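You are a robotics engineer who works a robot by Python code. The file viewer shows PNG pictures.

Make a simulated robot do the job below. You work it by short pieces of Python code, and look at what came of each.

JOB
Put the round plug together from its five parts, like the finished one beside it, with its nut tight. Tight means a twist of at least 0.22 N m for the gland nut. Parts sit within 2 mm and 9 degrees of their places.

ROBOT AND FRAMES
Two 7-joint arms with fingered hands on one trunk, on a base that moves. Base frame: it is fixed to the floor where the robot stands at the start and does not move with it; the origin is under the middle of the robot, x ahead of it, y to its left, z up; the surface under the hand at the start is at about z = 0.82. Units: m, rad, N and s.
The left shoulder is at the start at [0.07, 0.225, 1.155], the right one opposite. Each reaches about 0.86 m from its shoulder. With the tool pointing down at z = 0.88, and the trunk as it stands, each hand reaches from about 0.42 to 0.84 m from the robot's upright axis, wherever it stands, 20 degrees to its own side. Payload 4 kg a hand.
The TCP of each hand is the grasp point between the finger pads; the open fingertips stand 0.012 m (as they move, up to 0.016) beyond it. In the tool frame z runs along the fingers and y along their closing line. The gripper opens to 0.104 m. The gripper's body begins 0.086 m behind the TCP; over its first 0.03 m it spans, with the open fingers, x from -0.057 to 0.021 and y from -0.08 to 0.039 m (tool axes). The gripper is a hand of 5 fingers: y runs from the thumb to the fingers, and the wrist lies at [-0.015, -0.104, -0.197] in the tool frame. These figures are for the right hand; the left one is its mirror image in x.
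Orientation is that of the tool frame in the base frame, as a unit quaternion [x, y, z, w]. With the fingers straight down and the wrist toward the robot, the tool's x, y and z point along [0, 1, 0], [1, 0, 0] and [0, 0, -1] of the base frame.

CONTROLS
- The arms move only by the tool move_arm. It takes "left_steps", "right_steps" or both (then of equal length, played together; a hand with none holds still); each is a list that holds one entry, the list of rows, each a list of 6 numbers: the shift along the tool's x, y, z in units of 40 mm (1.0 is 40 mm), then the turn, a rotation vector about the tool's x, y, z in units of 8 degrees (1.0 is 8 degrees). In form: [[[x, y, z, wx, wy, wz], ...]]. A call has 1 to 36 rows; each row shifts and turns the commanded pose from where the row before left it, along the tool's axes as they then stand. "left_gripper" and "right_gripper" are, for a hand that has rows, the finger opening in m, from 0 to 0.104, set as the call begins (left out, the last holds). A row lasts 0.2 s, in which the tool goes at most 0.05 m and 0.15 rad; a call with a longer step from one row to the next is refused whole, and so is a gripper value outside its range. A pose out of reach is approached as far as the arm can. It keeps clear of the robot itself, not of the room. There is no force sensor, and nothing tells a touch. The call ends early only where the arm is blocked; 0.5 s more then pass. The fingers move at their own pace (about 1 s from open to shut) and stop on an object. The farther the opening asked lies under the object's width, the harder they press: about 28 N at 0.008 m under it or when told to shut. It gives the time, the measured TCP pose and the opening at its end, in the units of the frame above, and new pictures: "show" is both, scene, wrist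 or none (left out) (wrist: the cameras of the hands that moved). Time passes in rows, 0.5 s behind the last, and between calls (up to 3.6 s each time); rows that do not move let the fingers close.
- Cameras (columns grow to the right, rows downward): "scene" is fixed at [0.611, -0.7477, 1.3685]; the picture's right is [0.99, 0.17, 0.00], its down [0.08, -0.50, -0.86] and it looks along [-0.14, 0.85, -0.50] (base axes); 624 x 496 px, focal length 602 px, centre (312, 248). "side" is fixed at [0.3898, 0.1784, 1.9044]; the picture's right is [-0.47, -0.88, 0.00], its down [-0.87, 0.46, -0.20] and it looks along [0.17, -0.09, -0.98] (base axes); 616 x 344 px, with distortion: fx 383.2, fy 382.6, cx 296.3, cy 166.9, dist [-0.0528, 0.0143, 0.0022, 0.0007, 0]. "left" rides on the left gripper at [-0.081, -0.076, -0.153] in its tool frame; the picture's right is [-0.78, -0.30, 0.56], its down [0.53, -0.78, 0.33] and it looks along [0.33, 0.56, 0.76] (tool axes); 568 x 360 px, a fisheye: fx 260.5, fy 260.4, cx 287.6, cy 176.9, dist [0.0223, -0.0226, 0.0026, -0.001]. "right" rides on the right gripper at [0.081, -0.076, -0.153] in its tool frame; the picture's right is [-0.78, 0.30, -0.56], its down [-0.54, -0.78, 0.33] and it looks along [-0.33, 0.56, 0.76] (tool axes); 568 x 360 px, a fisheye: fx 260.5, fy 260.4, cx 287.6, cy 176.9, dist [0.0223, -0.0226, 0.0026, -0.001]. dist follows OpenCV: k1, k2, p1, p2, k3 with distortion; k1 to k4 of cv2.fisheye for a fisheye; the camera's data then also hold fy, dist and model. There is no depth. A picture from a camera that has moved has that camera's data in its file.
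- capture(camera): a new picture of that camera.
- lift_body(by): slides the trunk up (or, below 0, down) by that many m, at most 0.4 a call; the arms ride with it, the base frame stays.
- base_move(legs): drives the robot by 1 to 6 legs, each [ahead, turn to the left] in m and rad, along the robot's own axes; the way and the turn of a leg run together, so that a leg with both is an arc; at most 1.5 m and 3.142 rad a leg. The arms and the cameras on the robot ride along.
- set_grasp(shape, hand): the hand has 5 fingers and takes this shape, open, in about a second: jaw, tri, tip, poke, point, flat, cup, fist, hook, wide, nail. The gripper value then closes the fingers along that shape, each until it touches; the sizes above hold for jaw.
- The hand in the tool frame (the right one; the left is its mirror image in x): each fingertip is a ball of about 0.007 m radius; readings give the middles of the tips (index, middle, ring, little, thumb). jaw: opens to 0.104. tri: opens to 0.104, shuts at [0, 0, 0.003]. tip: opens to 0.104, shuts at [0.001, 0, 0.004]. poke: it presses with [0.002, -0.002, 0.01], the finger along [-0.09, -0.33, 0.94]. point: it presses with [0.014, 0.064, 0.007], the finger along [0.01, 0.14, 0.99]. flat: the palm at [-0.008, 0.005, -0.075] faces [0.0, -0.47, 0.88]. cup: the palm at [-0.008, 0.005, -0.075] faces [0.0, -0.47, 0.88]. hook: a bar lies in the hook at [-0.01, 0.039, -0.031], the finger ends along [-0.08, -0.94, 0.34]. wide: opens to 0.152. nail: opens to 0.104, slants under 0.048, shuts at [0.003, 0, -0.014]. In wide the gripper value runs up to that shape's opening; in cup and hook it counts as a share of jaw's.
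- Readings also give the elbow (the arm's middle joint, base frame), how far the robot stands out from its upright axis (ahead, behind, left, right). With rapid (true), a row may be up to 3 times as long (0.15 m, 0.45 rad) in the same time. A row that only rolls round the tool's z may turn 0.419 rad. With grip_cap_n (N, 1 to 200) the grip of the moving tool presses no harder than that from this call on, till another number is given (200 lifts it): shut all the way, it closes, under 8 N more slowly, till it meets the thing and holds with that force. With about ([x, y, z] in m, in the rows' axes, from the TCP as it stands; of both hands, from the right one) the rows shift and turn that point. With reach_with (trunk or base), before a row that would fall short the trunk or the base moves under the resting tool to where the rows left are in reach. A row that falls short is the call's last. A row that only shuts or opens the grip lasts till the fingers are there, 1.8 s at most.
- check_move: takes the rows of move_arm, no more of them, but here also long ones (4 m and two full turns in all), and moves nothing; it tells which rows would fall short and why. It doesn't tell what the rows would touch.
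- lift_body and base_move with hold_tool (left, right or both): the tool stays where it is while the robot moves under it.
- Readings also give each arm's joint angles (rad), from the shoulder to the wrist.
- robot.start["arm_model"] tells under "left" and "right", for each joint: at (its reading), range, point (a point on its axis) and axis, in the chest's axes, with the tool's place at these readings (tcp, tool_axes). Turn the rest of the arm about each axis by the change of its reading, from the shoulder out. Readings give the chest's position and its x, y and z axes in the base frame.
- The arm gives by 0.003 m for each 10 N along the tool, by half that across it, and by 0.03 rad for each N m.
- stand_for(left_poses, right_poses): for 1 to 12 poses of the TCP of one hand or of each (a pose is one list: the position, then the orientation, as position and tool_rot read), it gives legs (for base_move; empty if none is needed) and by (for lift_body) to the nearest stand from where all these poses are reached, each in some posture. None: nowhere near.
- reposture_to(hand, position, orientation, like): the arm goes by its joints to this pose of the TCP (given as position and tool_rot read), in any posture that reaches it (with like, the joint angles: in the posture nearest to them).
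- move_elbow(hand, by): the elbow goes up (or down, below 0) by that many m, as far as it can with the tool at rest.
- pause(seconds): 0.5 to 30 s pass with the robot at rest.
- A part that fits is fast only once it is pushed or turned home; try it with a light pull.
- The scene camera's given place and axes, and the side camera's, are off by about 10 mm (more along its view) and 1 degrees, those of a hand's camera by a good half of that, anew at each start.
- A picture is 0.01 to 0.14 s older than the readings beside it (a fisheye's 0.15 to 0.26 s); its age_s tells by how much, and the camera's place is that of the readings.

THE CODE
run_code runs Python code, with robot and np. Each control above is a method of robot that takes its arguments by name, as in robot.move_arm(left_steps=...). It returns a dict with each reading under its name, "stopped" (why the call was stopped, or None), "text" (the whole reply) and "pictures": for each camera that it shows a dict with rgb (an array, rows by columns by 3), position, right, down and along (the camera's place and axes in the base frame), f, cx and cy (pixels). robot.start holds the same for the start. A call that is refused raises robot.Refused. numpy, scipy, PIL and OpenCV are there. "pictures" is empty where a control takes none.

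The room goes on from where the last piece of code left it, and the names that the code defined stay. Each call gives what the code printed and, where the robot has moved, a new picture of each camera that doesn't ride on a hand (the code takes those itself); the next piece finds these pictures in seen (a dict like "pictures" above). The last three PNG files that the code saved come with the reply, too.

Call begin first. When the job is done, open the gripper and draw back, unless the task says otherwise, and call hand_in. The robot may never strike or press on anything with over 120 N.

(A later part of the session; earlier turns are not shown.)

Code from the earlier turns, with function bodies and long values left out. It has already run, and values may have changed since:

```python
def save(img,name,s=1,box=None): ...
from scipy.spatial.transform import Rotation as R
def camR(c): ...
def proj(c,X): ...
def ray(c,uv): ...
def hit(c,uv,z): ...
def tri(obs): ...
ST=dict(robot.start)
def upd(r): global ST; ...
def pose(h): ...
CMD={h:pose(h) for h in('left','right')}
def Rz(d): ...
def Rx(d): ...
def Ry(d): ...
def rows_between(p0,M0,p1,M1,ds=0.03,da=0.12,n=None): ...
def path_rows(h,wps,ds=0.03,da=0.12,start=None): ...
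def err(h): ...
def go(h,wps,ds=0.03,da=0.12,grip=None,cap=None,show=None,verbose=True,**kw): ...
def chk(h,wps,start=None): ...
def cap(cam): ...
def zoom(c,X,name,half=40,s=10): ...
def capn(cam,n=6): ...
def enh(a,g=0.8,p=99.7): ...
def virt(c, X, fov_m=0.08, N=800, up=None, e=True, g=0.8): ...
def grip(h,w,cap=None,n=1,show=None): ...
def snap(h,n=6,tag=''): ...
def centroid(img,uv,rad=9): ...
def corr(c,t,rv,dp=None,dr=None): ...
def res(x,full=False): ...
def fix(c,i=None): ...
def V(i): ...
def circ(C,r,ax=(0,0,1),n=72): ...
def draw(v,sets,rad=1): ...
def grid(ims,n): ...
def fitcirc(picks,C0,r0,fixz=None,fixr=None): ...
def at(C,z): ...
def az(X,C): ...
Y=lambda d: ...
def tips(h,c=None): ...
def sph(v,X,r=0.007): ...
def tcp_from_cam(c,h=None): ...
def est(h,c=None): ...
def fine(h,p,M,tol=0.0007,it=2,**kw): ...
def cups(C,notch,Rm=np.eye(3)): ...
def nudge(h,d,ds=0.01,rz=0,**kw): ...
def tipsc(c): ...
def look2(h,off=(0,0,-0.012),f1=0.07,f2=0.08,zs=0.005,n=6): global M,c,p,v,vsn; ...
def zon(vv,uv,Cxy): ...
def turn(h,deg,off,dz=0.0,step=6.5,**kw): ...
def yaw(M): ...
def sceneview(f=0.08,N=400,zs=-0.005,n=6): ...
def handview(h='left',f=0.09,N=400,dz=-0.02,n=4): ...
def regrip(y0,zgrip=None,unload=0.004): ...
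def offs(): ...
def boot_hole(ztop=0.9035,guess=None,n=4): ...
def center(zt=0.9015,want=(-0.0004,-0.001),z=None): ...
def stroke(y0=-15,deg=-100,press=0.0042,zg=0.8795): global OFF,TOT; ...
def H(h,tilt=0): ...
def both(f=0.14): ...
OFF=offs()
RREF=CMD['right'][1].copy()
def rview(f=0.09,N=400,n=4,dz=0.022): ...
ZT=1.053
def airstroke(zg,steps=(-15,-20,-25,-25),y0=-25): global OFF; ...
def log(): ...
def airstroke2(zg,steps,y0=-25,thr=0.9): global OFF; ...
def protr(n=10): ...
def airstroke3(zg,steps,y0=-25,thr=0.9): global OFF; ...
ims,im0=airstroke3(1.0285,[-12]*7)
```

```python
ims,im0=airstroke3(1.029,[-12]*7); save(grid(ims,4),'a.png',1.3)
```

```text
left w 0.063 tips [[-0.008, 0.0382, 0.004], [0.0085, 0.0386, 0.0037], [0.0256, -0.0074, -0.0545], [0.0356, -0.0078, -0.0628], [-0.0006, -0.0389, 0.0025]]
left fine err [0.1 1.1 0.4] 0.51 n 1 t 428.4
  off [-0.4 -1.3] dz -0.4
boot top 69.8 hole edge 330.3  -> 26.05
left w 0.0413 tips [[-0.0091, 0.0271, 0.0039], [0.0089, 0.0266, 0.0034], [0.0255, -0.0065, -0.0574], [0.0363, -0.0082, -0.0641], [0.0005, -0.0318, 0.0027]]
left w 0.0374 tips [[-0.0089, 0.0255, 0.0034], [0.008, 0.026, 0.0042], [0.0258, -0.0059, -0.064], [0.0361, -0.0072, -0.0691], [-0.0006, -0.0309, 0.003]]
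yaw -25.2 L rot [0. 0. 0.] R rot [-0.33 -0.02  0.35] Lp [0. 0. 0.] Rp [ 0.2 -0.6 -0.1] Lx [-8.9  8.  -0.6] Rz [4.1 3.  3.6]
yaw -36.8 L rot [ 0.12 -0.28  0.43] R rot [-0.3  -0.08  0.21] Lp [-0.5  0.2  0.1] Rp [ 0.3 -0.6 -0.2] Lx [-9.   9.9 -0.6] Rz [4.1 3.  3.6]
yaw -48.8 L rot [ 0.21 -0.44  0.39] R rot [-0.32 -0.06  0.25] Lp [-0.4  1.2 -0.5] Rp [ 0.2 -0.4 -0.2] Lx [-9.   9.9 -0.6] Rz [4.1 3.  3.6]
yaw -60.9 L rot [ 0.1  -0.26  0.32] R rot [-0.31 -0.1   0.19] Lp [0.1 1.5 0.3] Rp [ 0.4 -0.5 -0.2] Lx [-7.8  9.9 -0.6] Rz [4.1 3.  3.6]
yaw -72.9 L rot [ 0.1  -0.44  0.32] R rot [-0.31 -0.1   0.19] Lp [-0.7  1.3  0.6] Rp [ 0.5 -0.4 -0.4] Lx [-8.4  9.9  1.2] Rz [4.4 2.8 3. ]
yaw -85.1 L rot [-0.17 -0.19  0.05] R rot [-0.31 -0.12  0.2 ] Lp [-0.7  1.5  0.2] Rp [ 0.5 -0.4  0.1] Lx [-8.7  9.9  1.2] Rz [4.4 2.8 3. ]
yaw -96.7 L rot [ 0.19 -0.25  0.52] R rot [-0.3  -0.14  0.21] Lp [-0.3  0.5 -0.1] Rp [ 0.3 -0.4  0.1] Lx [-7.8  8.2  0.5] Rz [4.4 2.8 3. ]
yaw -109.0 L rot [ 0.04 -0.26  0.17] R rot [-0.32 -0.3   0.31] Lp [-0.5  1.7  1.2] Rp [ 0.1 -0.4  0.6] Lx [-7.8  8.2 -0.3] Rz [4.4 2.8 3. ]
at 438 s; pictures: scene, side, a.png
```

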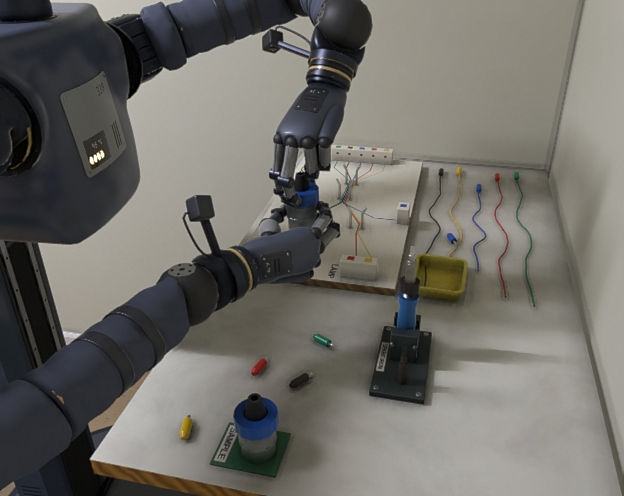

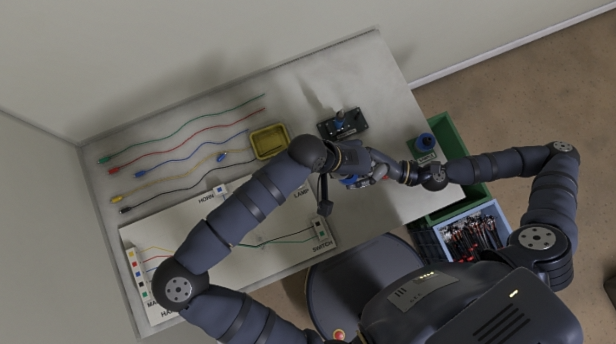

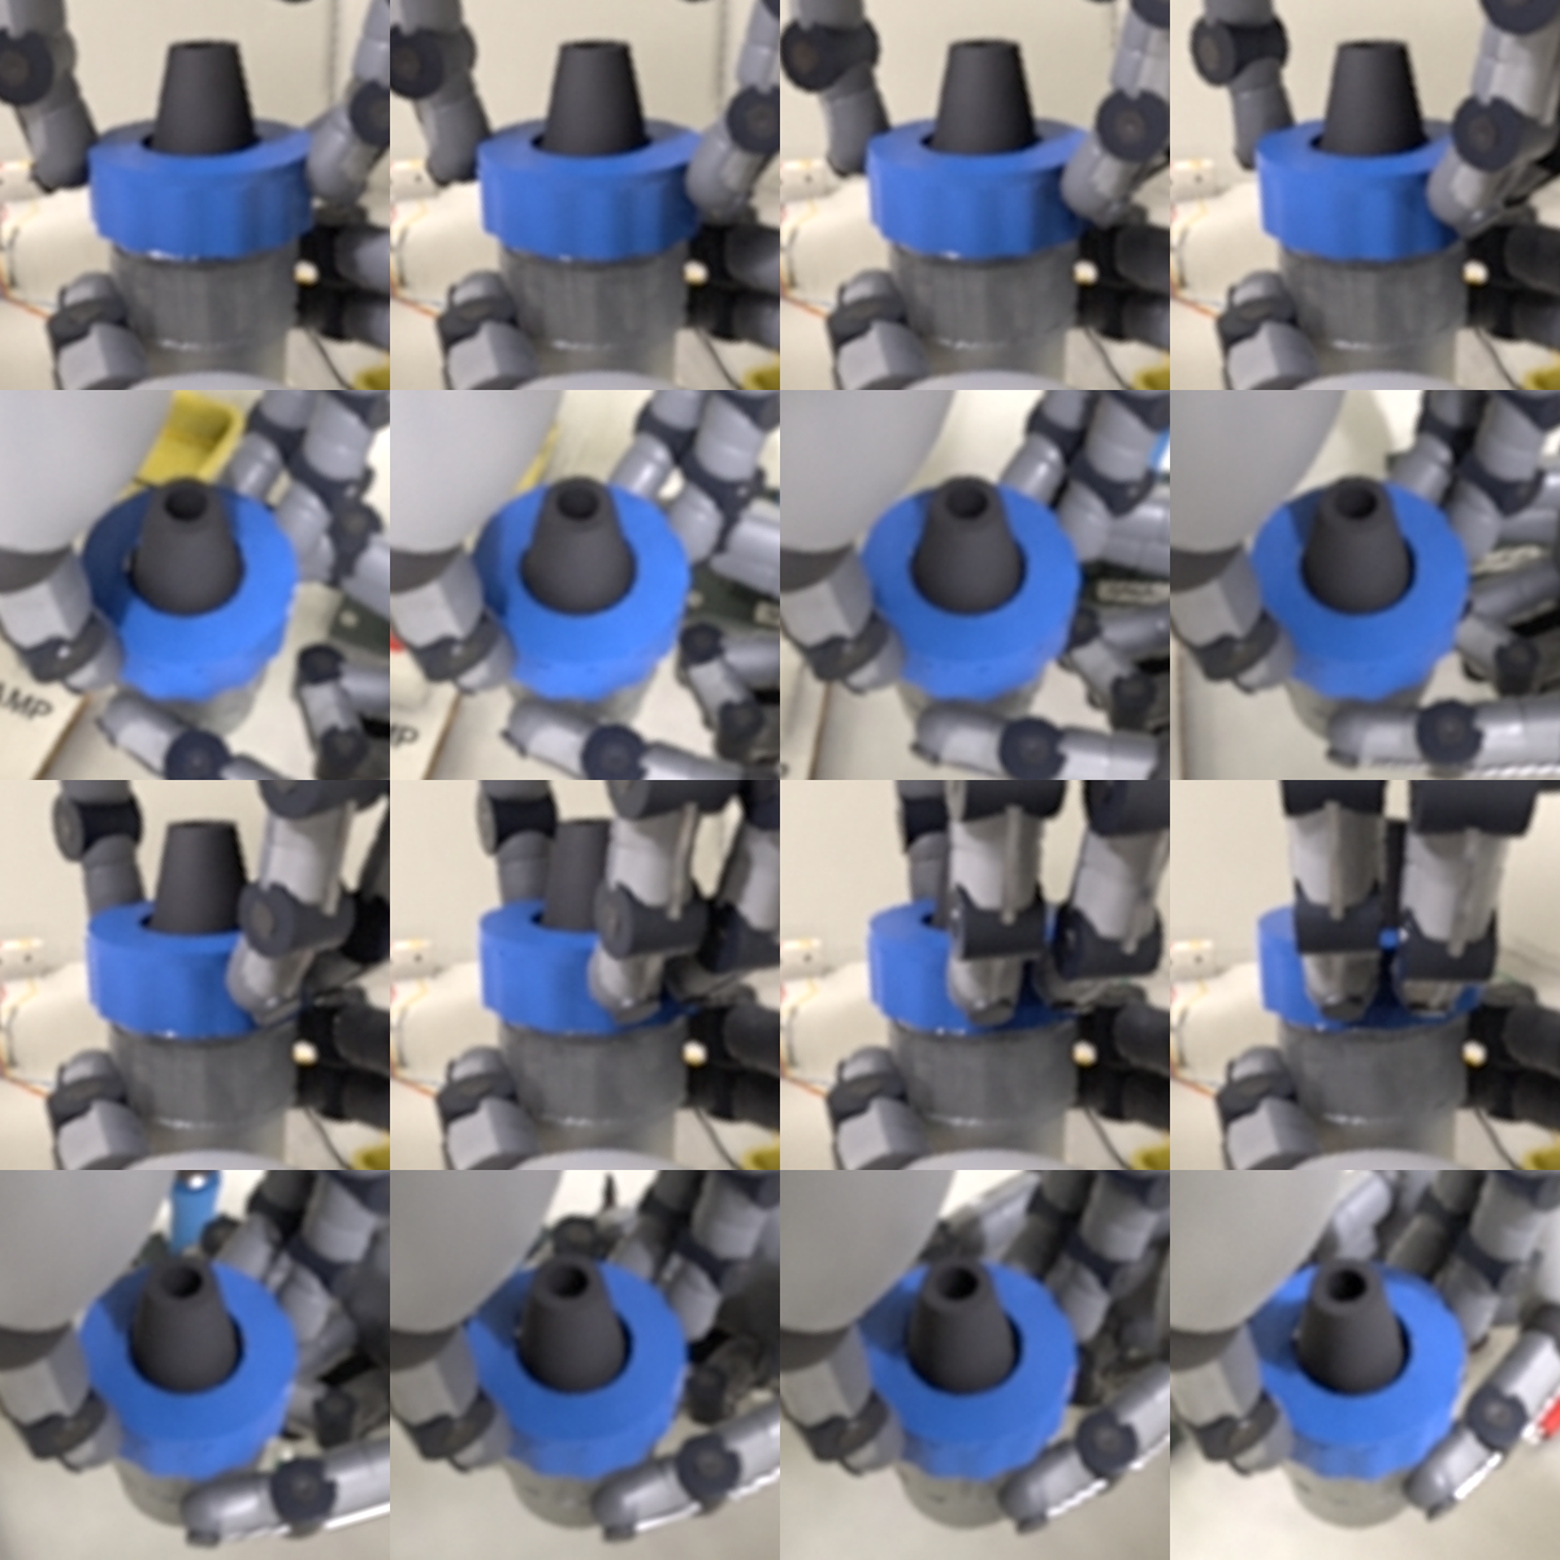

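```python
ims,im0=airstroke3(1.0285,[-12]*7); save(grid(ims,4),'a.png',1.3)
```

```text
left w 0.0632 tips [[-0.0088, 0.0381, 0.0041], [0.0084, 0.0378, 0.0041], [0.0252, -0.0071, -0.0573], [0.0353, -0.0078, -0.0644], [-0.0002, -0.0393, 0.003]]
left fine err [0.8 0.1 0.4] 0.16 n 1 t 443.5
  off [-0.4 -0.6] dz -0.4
boot top 63.3 hole edge 325.3  -> 26.19
left w 0.0436 tips [[-0.0094, 0.0287, 0.004], [0.0084, 0.0271, 0.0036], [0.0251, -0.0067, -0.0577], [0.0363, -0.0083, -0.0648], [0.0, -0.0308, 0.0023]]
left w 0.0382 tips [[-0.0089, 0.0259, 0.0045], [0.0079, 0.0248, 0.0034], [0.0252, -0.0064, -0.0641], [0.0356, -0.0072, -0.0692], [0.0, -0.0308, 0.0023]]
yaw -24.9 L rot [0. 0. 0.] R rot [-0.42 -0.12  0.39] Lp [0. 0. 0.] Rp [ 0.2 -1.1 -0.3] Lx [-8.9  7.9  0. ] Rz [4.4 2.8 3.1]
yaw -36.7 L rot [0.17 0.09 0.2 ] R rot [-0.35 -0.12  0.27] Lp [ 0.8  0.8 -0.6] Rp [ 0.2 -0.4  1.3] Lx [-8.6  9.1 -1.8] Rz [4.4 2.8 3.1]
yaw -49.0 L rot [ 0.26 -0.08 -0.14] R rot [-0.37 -0.12  0.26] Lp [ 0.6  0.  -0.3] Rp [ 0.1 -0.2  1. ] Lx [-7.7  9.1  0. ] Rz [4.4 2.8 2.9]
yaw -60.8 L rot [-0.06 -0.12  0.11] R rot [-0.36 -0.2   0.21] Lp [ 0.1  0.2 -0.1] Rp [-0.1 -0.1  1.1] Lx [-7.7  9.1  0. ] Rz [3.9 2.8 2.9]
yaw -73.2 L rot [ 0.09 -0.04 -0.32] R rot [-0.37 -0.19  0.21] Lp [0.1 0.3 1.2] Rp [ 0.2 -0.2  1.3] Lx [-7.7  9.1  1.7] Rz [4.1 2.8 2.9]
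yaw -85.1 L rot [ 0.21  0.01 -0.2 ] R rot [-0.38 -0.21  0.21] Lp [ 0.7  0.4 -0. ] Rp [-0.1 -0.3  1. ] Lx [-8.1  8.6  0.1] Rz [4.1 2.8 2.9]
yaw -97.1 L rot [-0.14  0.1  -0.2 ] R rot [-0.35 -0.3   0.31] Lp [1.4 0.5 0.9] Rp [-0.8  0.   0.8] Lx [-8.1 10.  -0.2] Rz [4.1 2.8 2.9]
yaw -108.9 L rot [-0.03  0.02  0.01] R rot [-0.36 -0.3   0.31] Lp [ 1.2 -0.5  0.3] Rp [-0.7 -0.2  0.5] Lx [-8.1 10.  -0.2] Rz [4.1 2.8 2.9]
at 453 s; pictures: scene, side, a.png
```

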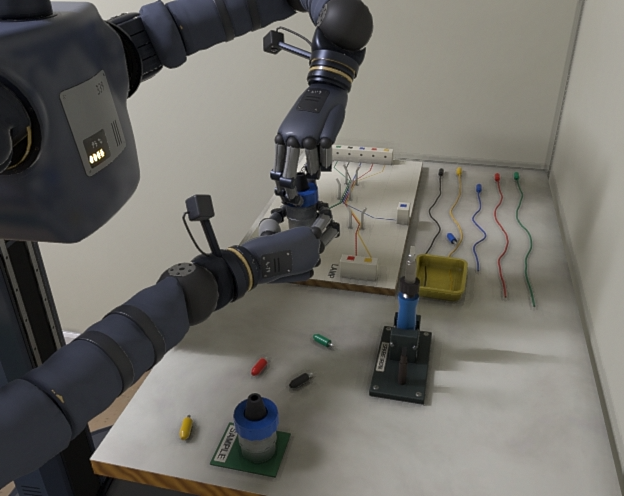

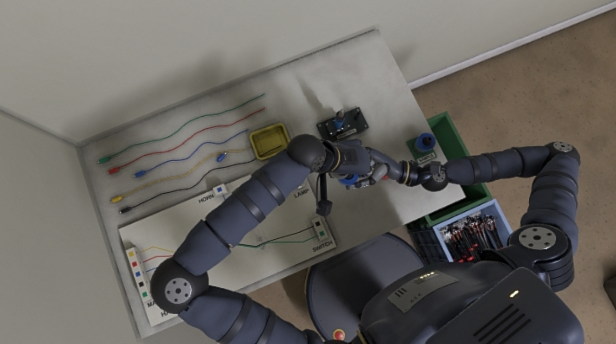

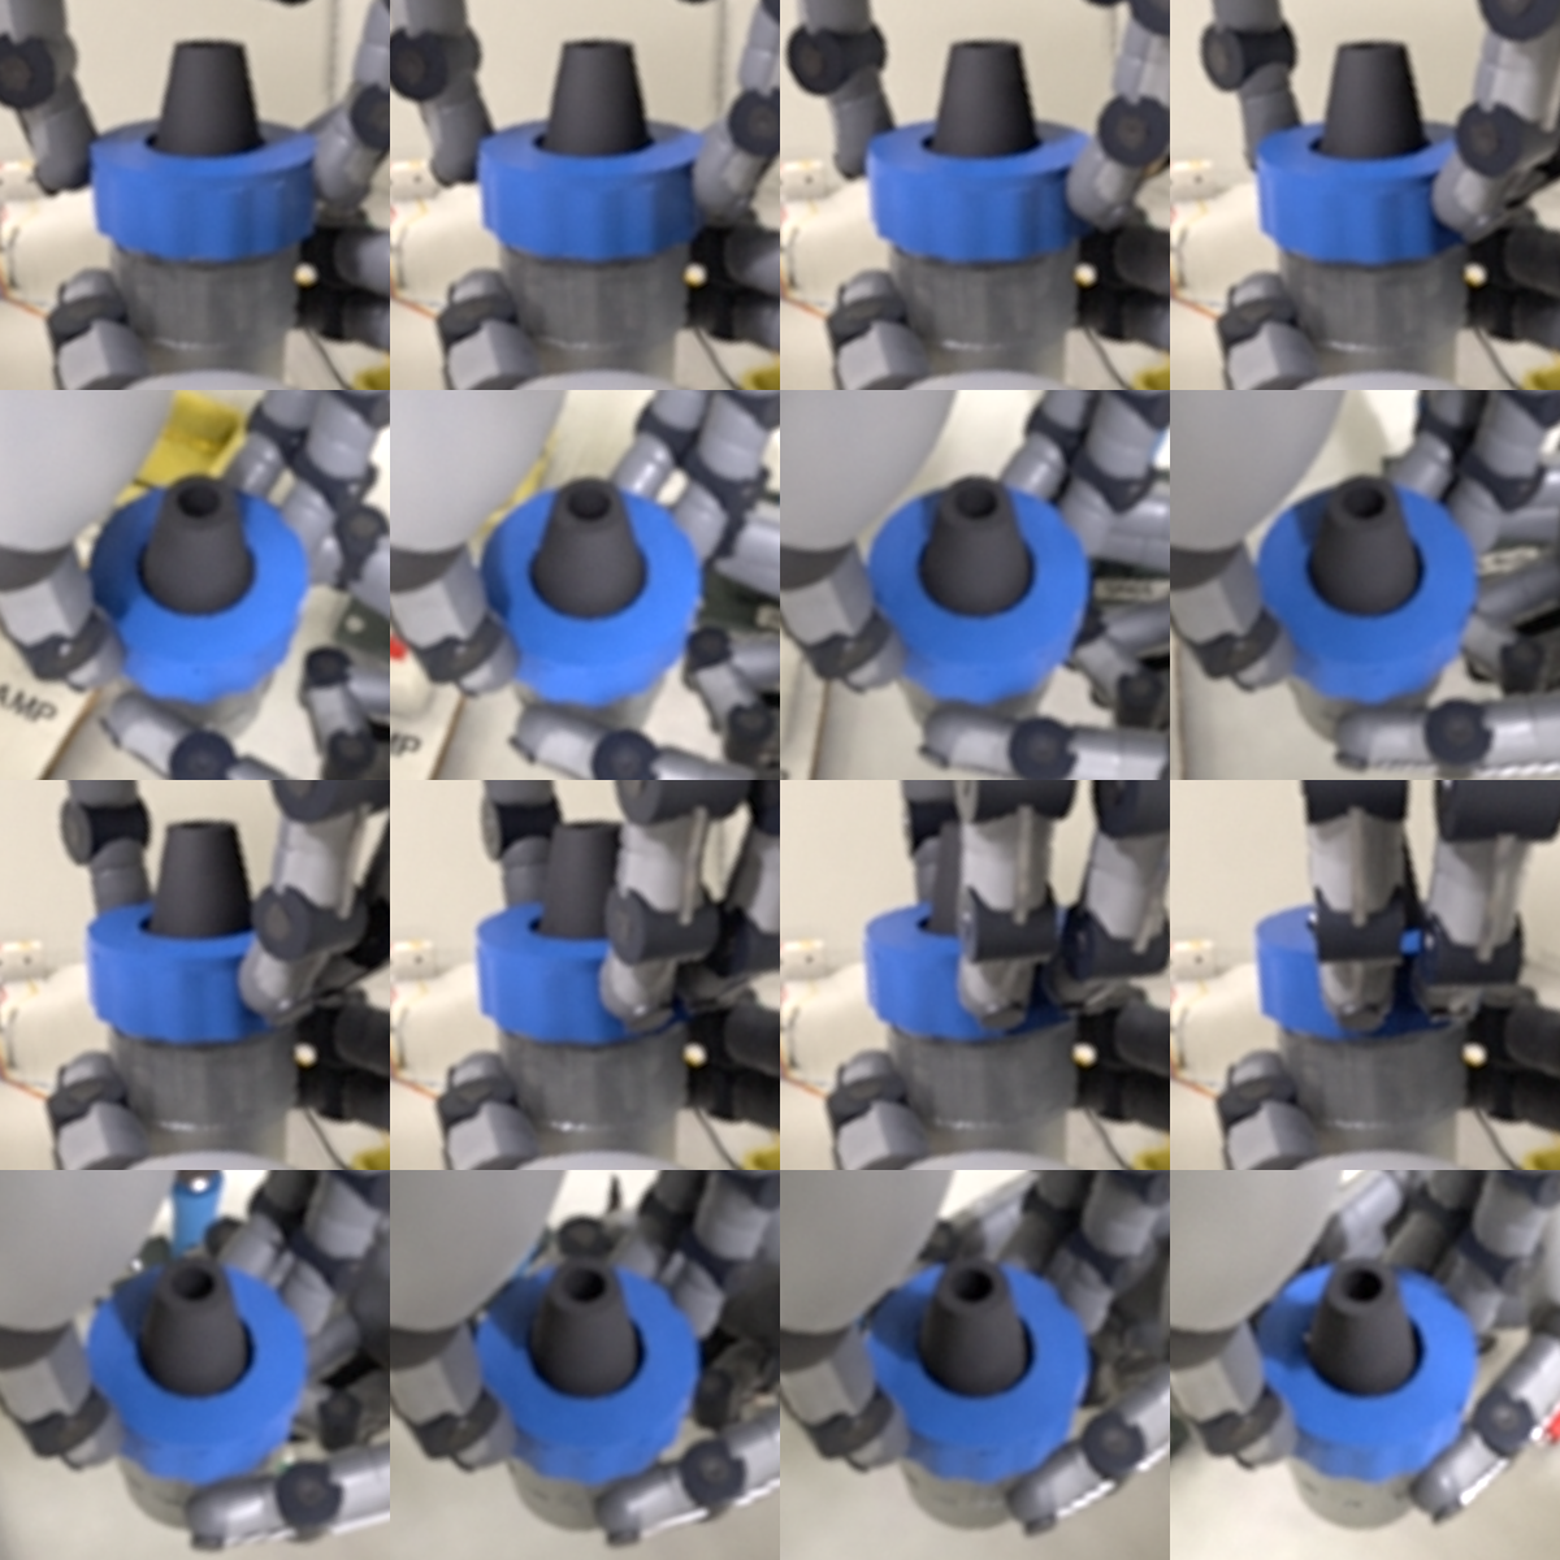

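```python
def small(ims): save(grid([np.vstack([x[110:290,40:280],x[380:560,30:270]]) for x in ims],8),'a.png',0.85)
ims,im0=airstroke3(1.028,[-12]*7); small(ims)
```

```text
left w 0.0628 tips [[-0.0094, 0.0377, 0.0038], [0.0096, 0.0377, 0.0044], [0.0248, -0.0082, -0.0574], [0.0356, -0.0082, -0.062], [-0.0002, -0.0391, 0.0036]]
left fine err [ 0.1  0.2 -0.1] 0.48 n 1 t 458.5
  off [-2.2 -0.8] dz 0.1
  off [-0.8  0.3] dz -1.1
  off [-1.1 -2. ] dz 1.5
boot top 66.5 hole edge 336.5  -> 27.01
left w 0.0428 tips [[-0.0091, 0.0268, 0.0037], [0.0086, 0.0273, 0.0041], [0.0252, -0.0071, -0.0587], [0.0364, -0.0078, -0.0653], [0.0002, -0.0318, 0.0036]]
left w 0.0369 tips [[-0.0094, 0.0267, 0.0043], [0.0098, 0.0248, 0.0043], [0.025, -0.0061, -0.0637], [0.0366, -0.006, -0.0703], [0.0002, -0.0309, 0.0036]]
yaw -24.8 L rot [0. 0. 0.] R rot [-0.33 -0.11  0.28] Lp [0. 0. 0.] Rp [ 1.  -0.6  0.2] Lx [-9.4  9.8  0.2] Rz [3.6 3.  3.1]
yaw -36.7 L rot [-0.31 -0.11  0.05] R rot [-0.35 -0.14  0.17] Lp [ 0.3 -0.2 -0.3] Rp [ 1.1 -0.9  0.1] Lx [-9.4  9.8  0.2] Rz [3.6 3.  3.1]
yaw -49.0 L rot [-0.08 -0.03 -0.25] R rot [-0.35 -0.22  0.18] Lp [ 1.   0.8 -0.3] Rp [ 1.1 -0.8  0.1] Lx [-9.2  9.8  0.2] Rz [3.6 2.9 3.1]
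yaw -60.8 L rot [-0.28 -0.35 -0.03] R rot [-0.37 -0.19  0.22] Lp [-0.1  1.4  0.1] Rp [ 0.7 -1.1  0.3] Lx [-9.2  9.8  0.2] Rz [3.6 2.9 3.1]
yaw -72.6 L rot [ 0.04 -0.13  0.15] R rot [-0.34 -0.22  0.18] Lp [ 0.7  1.2 -0. ] Rp [ 0.7 -1.   0.5] Lx [-9.2  9.8  0.2] Rz [3.6 3.2 3.4]
yaw -84.7 L rot [-0.1  -0.05  0.09] R rot [-0.38 -0.19  0.23] Lp [ 0.4  1.8 -0. ] Rp [ 0.7 -0.5  0.1] Lx [-9.4  9.8  0.2] Rz [3.6 3.2 3.4]
yaw -96.8 L rot [-0.14 -0.36 -0.01] R rot [-0.35 -0.13  0.25] Lp [-0.4  1.  -0.7] Rp [ 0.8 -0.9  0.1] Lx [-8.9  9.8 -0.7] Rz [4.9 2.6 3.3]
yaw -108.6 L rot [-0.01 -0.21  0.14] R rot [-0.36 -0.14  0.18] Lp [ 0.5  1.2 -0.9] Rp [ 1.1 -0.7  0. ] Lx [-8.9  9.8 -0.7] Rz [4.9 2.7 2.2]
at 469 s; pictures: scene, side, a.png
```

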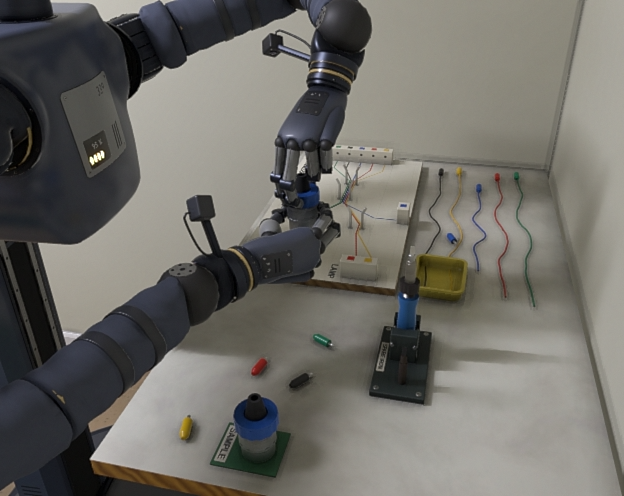

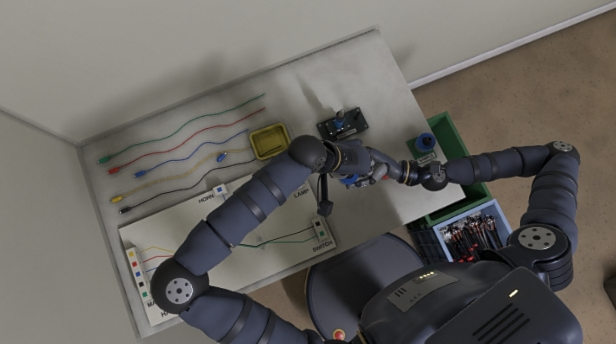

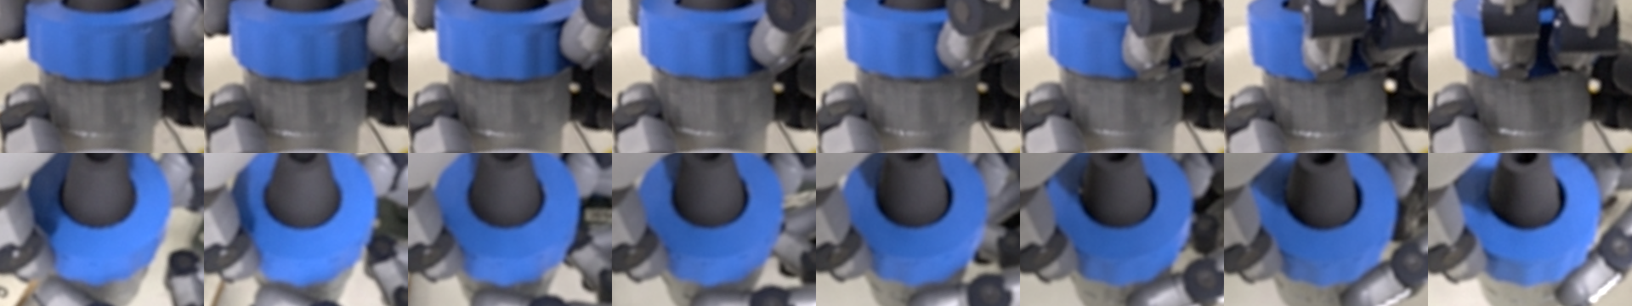

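```python
regrip(-25,zgrip=1.028,unload=0.0); center(zt=ZT,z=1.028); im0=protr()
print(ST['right_fingertips'],ST['right_gripper_width'])
s=capn('scene',8); pl=est('left')[0]
save(np.hstack([rview(0.1,600,8,0.018),virt(s,pl+[-0.011,-0.005,-0.02],0.1,600)['rgb'],virt(s,[0.4665,-0.272,0.862],0.1,600)['rgb']]),'a.png',0.9)
```

```text
left w 0.0618 tips [[-0.0081, 0.0381, 0.0049], [0.009, 0.0387, 0.0036], [0.025, -0.0076, -0.0575], [0.0364, -0.0073, -0.0633], [0.0001, -0.0397, 0.0031]]
left fine err [0.3 0.1 1.2] 0.31 n 1 t 475.0
  off [ 0.2 -0.8] dz -1.2
  off [-1.6 -2. ] dz 0.3
  off [-0.6 -1.2] dz -0.2
boot top 63.4 hole edge 334.5  -> 27.11
[[0.0085, 0.0219, 0.0049], [-0.0076, 0.0198, 0.0027], [-0.0243, -0.0048, -0.0645], [-0.0372, -0.0063, -0.0712], [0.0009, -0.0247, 0.0034]] 0.029
at 476 s; pictures: scene, side, a.png
```

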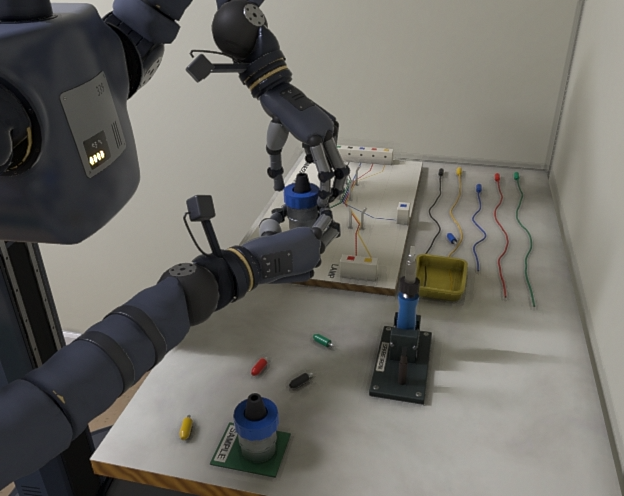

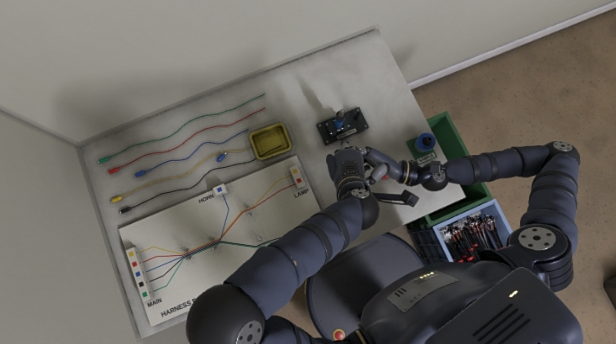

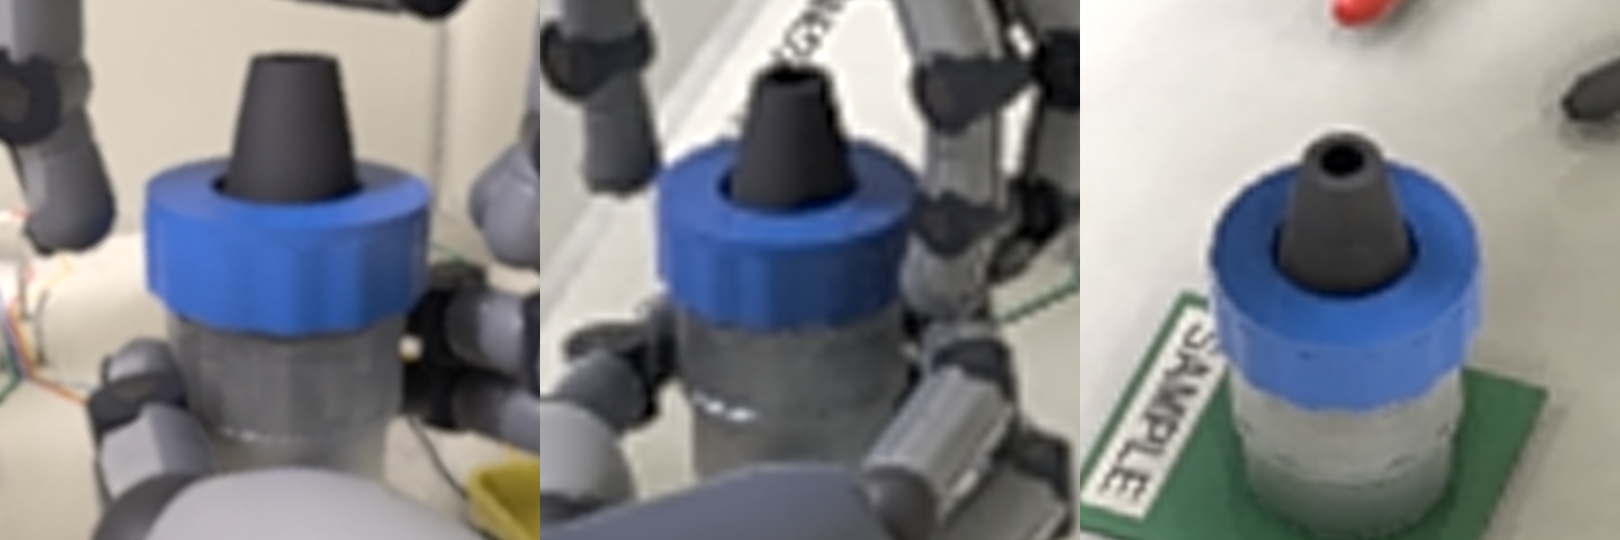

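```python
def close_turn(steps,thr=0.9):
    global OFF
    grip('left',0.0,cap=7,n=2); grip('left',0.0,cap=24,n=1)
    OFF=offs(); CMD['left']=est('left'); log(); ims=[np.vstack([rview(N=300),handview(N=300,dz=-0.008)])]
    for d in steps:
        r=turn('left',d,OFF,dz=d/360*0.002,step=5,verbose=False); tw=log(); ims.append(np.vstack([rview(N=300),handview(N=300,dz=-0.008)]))
        if r['stopped'] or tw>thr: print('twist',tw); break
    return ims
def small(ims): save(grid([np.vstack([x[110:290,40:280],x[380:560,30:270]]) for x in ims],4),'a.png',1.3)
print(ST['left_elbow'],ST['left_joint angles'])
ims=close_turn([-12]*7); small(ims); print(ST['left_elbow'])
```

```text
[0.3522, 0.3007, 1.407] [2.503, 0.281, -2.183, 2.262, 1.375, -0.73, 1.623]
left w 0.0436 tips [[-0.0089, 0.0285, 0.0031], [0.0089, 0.0278, 0.0031], [0.0253, -0.0069, -0.059], [0.0362, -0.0083, -0.0655], [0.0, -0.031, 0.0028]]
left w 0.0384 tips [[-0.0088, 0.0275, 0.004], [0.0101, 0.0259, 0.0031], [0.0251, -0.006, -0.0643], [0.0358, -0.0055, -0.0692], [-0.0005, -0.0303, 0.0029]]
yaw -25.4 L rot [0. 0. 0.] R rot [-0.34 -0.11  0.28] Lp [0. 0. 0.] Rp [ 1.  -0.5  0.1] Lx [-8.8 10.1 -0.5] Rz [4.9 3.  2.7]
yaw -36.8 L rot [0.25 0.12 0.57] R rot [-0.34 -0.04  0.17] Lp [-0.2  0.9 -0. ] Rp [ 1.4 -0.7  0.1] Lx [-8.8  9.7 -0.6] Rz [4.9 3.  3.1]
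yaw -48.8 L rot [0.   0.04 0.55] R rot [-0.36 -0.13  0.24] Lp [ 0.4  0.5 -0.1] Rp [ 0.9 -0.6 -0.2] Lx [-8.8  9.7 -1.3] Rz [4.9 2.9 3.1]
yaw -61.1 L rot [0.16 0.21 0.3 ] R rot [-0.37 -0.19  0.22] Lp [-0.7  0.5  2. ] Rp [ 0.8 -0.8  0.5] Lx [-8.8  9.7  0. ] Rz [4.9 2.9 3.1]
yaw -72.9 L rot [0.02 0.23 0.44] R rot [-0.37 -0.1   0.18] Lp [-0.1  0.9 -0.3] Rp [ 1.3 -0.4 -0.2] Lx [-8.8  9.9  1.3] Rz [4.9 2.9 3.1]
yaw -85.2 L rot [ 0.02 -0.03  0.16] R rot [-0.37 -0.21  0.18] Lp [-0.3  1.4 -0.4] Rp [ 0.8 -0.4  0. ] Lx [-10.4   7.7  -0.5] Rz [4.9 2.9 3.1]
yaw -97.0 L rot [-0.02  0.21  0.39] R rot [-0.4  -0.2   0.18] Lp [-0.7  0.5  0.6] Rp [ 0.1 -0.7  0.3] Lx [-10.4   7.6   0.1] Rz [4.9 2.9 3.2]
yaw -108.9 L rot [ 0.08 -0.07  0.45] R rot [-0.43 -0.17  0.22] Lp [ 0.5 -0.4  1.7] Rp [-0.7 -0.6  0.3] Lx [-8.7  7.9 -1.3] Rz [4.9 2.9 2.8]
[0.4286, 0.3791, 1.2486]
at 485 s; pictures: scene, side, a.png
```

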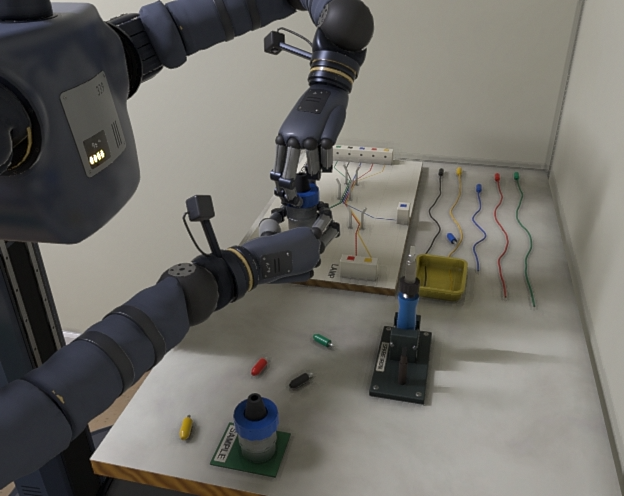

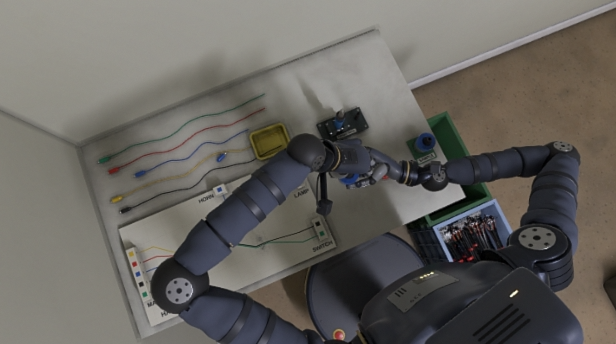

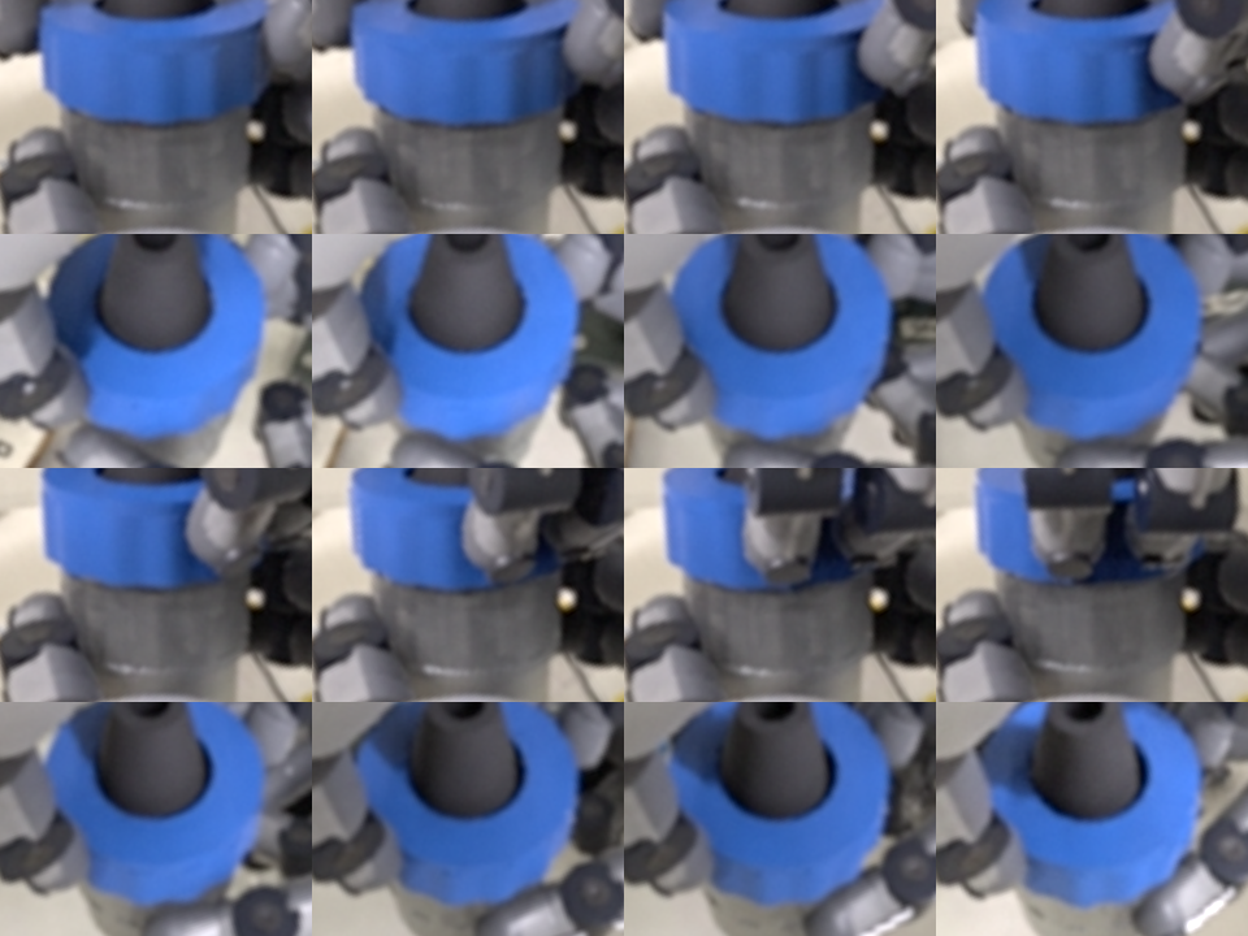

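```python
ims,im0=airstroke3(1.027,[-12]*7); small(ims)
```

```text
left w 0.0618 tips [[-0.0081, 0.0373, 0.0041], [0.009, 0.0382, 0.0047], [0.0255, -0.007, -0.0559], [0.0367, -0.0076, -0.0628], [0.0005, -0.0387, 0.002]]
left fine err [-1.  -0.  -1.4] 0.39 n 1 t 490.6
  off [-0.7 -2.2] dz 1.4
  off [ 0.2 -1.2] dz -0.8
boot top 68.1 hole edge 347.1  -> 27.90
left w 0.0422 tips [[-0.0085, 0.027, 0.0043], [0.0091, 0.0274, 0.0043], [0.0247, -0.007, -0.0594], [0.0356, -0.0078, -0.0649], [-0.0005, -0.0312, 0.0039]]
left w 0.0381 tips [[-0.0074, 0.0256, 0.0028], [0.0086, 0.0262, 0.0037], [0.0249, -0.0067, -0.0638], [0.0356, -0.0067, -0.069], [-0.0008, -0.03, 0.0032]]
yaw -25.2 L rot [0. 0. 0.] R rot [-0.35 -0.14  0.31] Lp [0. 0. 0.] Rp [ 0.3 -0.9  0.8] Lx [-7.4  8.6 -0.8] Rz [4.1 2.9 2.9]
yaw -37.1 L rot [-0.06 -0.28  0.09] R rot [-0.36 -0.15  0.1 ] Lp [0.4 0.2 0. ] Rp [ 0.6 -0.6  0.6] Lx [-9.1  8.6 -0.8] Rz [4.1 2.9 2.9]
yaw -48.7 L rot [-0.38  0.22  0.47] R rot [-0.37 -0.11  0.15] Lp [-0.2  1.6 -0.2] Rp [ 0.4 -0.6  0.9] Lx [-7.8  8.6 -0.8] Rz [4.1 2.9 2.8]
yaw -60.8 L rot [-0.14  0.25  0.36] R rot [-0.4  -0.06  0.07] Lp [ 0.7  1.1 -0.2] Rp [ 0.9 -0.7  0.7] Lx [-7.8  8.6 -0.8] Rz [4.1 2.9 2.7]
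yaw -72.8 L rot [-0.15  0.23  0.31] R rot [-0.4  -0.07  0.02] Lp [ 1.4  2.5 -0.2] Rp [ 0.9  0.1 -0.5] Lx [-8.1  8.6 -0.8] Rz [4.1 2.9 2.7]
yaw -84.6 L rot [-0.2   0.19  0.6 ] R rot [-0.29 -0.22 -0.16] Lp [0.4 1.6 0.1] Rp [ 0.7 -0.6  0.6] Lx [-8.1  8.6  0.1] Rz [4.1 2.9 2.7]
twist 0.9813370203224805
at 499 s; pictures: scene, side, a.png
```

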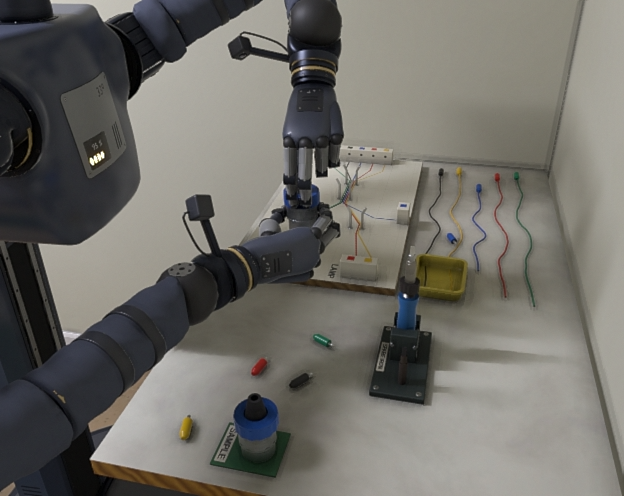

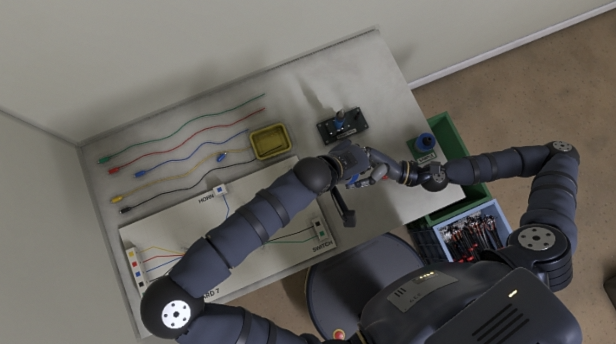

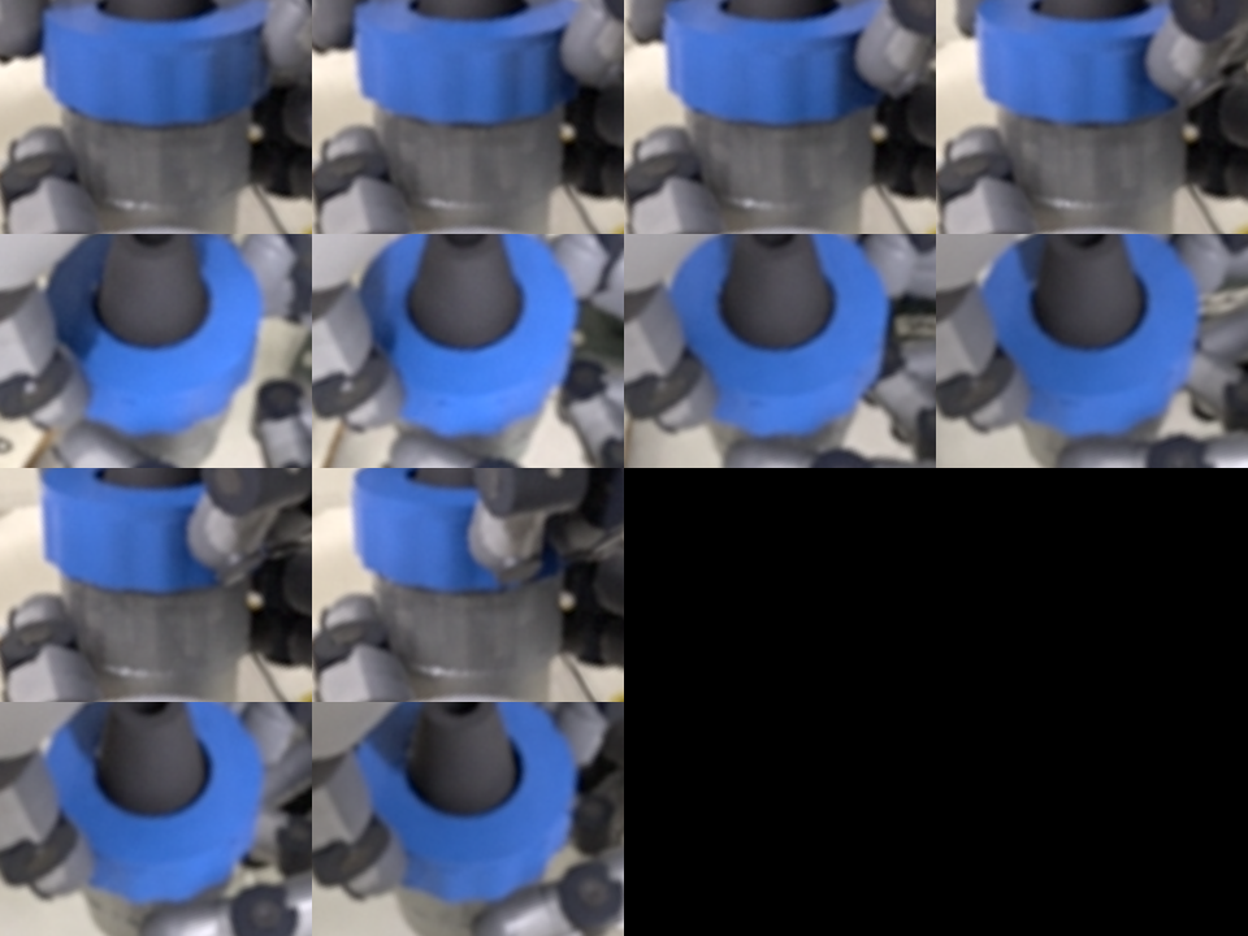

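```python
def rz():
    pr,Mr=est('right'); return np.degrees(R.from_matrix(Mr@RREF.T).as_rotvec())[2]
ims=[np.vstack([rview(N=300),handview(N=300,dz=-0.008)])]
for i in range(4):
    r=turn('left',-5,OFF,step=2.5,verbose=False); log(); ims.append(np.vstack([rview(N=300),handview(N=300,dz=-0.008)]))
    tq=np.radians(0.3-rz())/0.03; print('  torque est %.2f'%tq)
    if r['stopped'] or tq>0.37: break
small(ims)
```

```text
yaw -89.4 L rot [-0.07  0.08  0.75] R rot [-0.32 -0.09 -0.23] Lp [1.  0.8 0.4] Rp [ 1.  -0.9  0.5] Lx [-8.1  8.6  0.1] Rz [4.5 2.9 2.7]
  torque est 0.31
yaw -94.3 L rot [-0.02  0.13  0.85] R rot [-0.31 -0.08 -0.23] Lp [0.5 0.5 0.2] Rp [ 1.  -1.   0.4] Lx [-8.1  8.6  0.1] Rz [4.5 2.9 2.7]
  torque est 0.31
yaw -99.6 L rot [0.01 0.09 0.56] R rot [-0.3  -0.13 -0.27] Lp [0.3 1.1 0.5] Rp [ 0.8 -1.4 -0.1] Lx [-8.1  8.6  0.1] Rz [3.7 2.9 2.7]
  torque est 0.33
yaw -104.2 L rot [ 0.03 -0.04  0.91] R rot [-0.33 -0.15 -0.39] Lp [0.7 0.9 0.1] Rp [ 1.  -1.5 -0. ] Lx [-8.1  8.6  0.1] Rz [3.7 2.9 2.7]
  torque est 0.40
at 502 s; pictures: scene, side, a.png
```

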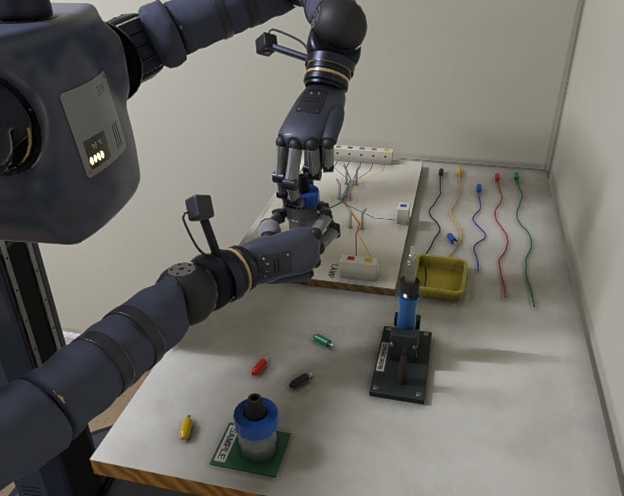

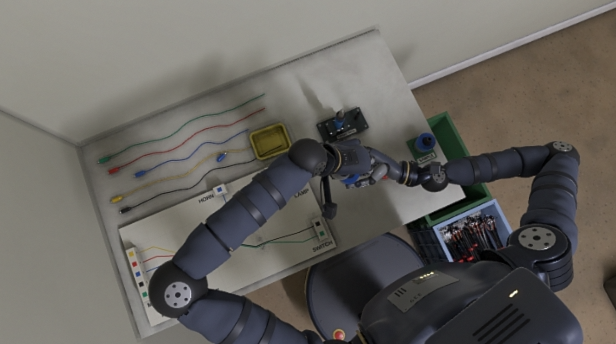

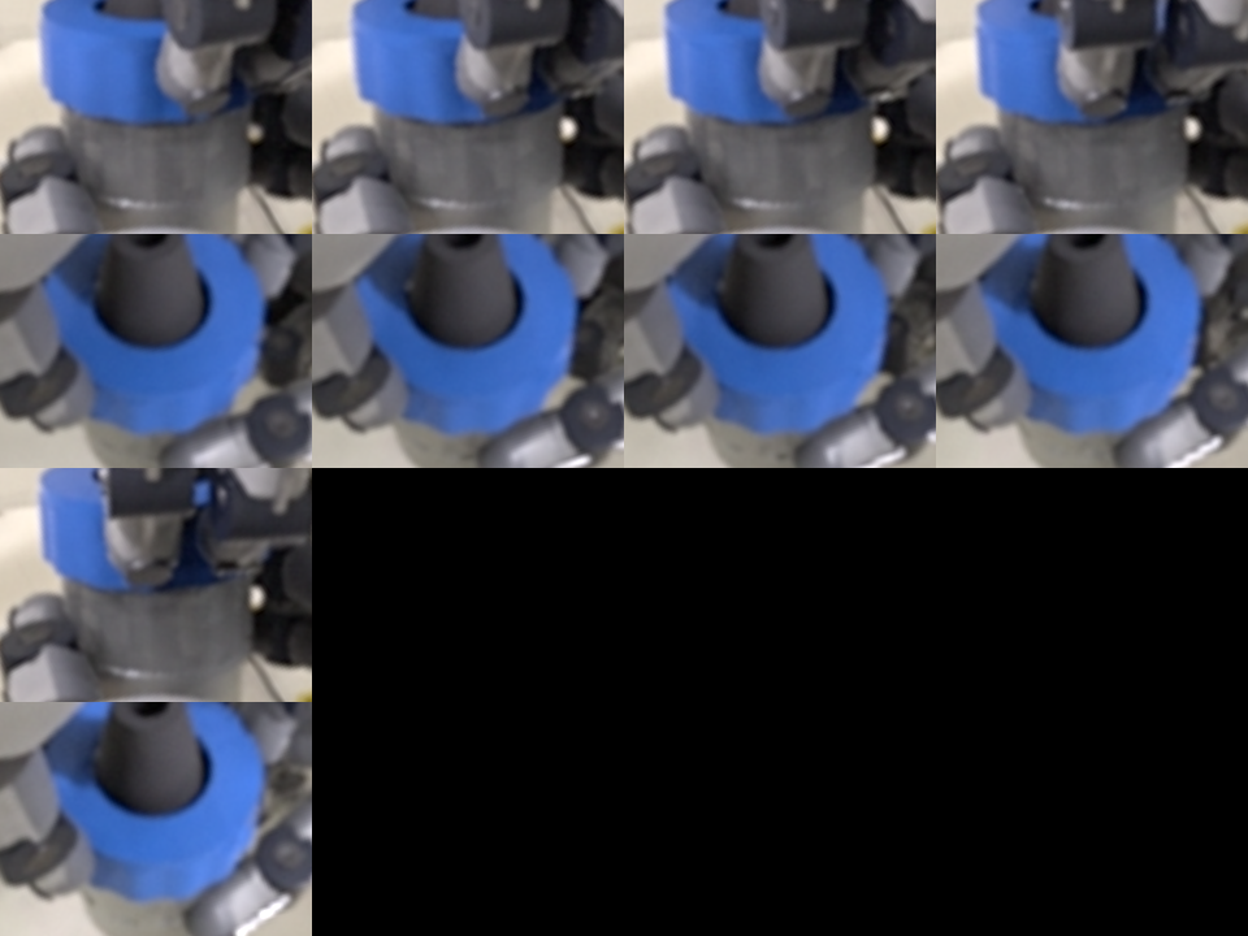

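```python
r0=rz(); y0_=yaw(est('left')[1])
grip('right',0.066,n=2); upd(robot.pause(seconds=0.5)); log()
print('spring back right %.2f left %.2f'%(rz()-r0,yaw(est('left')[1])-y0_))
CMD['right']=est('right')
nudge('right',[0,-0.06,0],ds=0.015)
turn('left',60,OFF,step=6)
s=capn('scene',8); pl=est('left')[0]
cr=capn('right',8); cr['hand']='right'
save(np.hstack([virt(fix(cr),pl+[0,0,-0.015],0.11,600)['rgb'],virt(s,pl+[-0.011,-0.005,-0.02],0.11,600)['rgb']]),'a.png')
```

```text
right w 0.066 tips [[0.009, 0.0401, 0.0048], [-0.0089, 0.0397, 0.004], [-0.0248, -0.007, -0.0558], [-0.0362, -0.0072, -0.062], [-0.0003, -0.0418, 0.0026]]
yaw -104.8 L rot [-0.07  0.06  0.34] R rot [-0.4  -0.12  0.31] Lp [1. 0. 0.] Rp [ 0.6 -0.6  0.8] Lx [-8.6  8.6  0.4] Rz [4.8 4.  2.6]
spring back right 0.71 left -0.57
right at [ 0.4835 -0.0637  0.9926] err [-2.9 -2.4 -0.5] [ 0.01 -0.07 -0.12] w 0.066 t 505.2
left at [ 0.4848 -0.006   1.0272] err [0.2 2.  0.1] [-0.28 -0.    0.54] w 0.0353 t 507.5
at 508 s; pictures: scene, side, a.png
```

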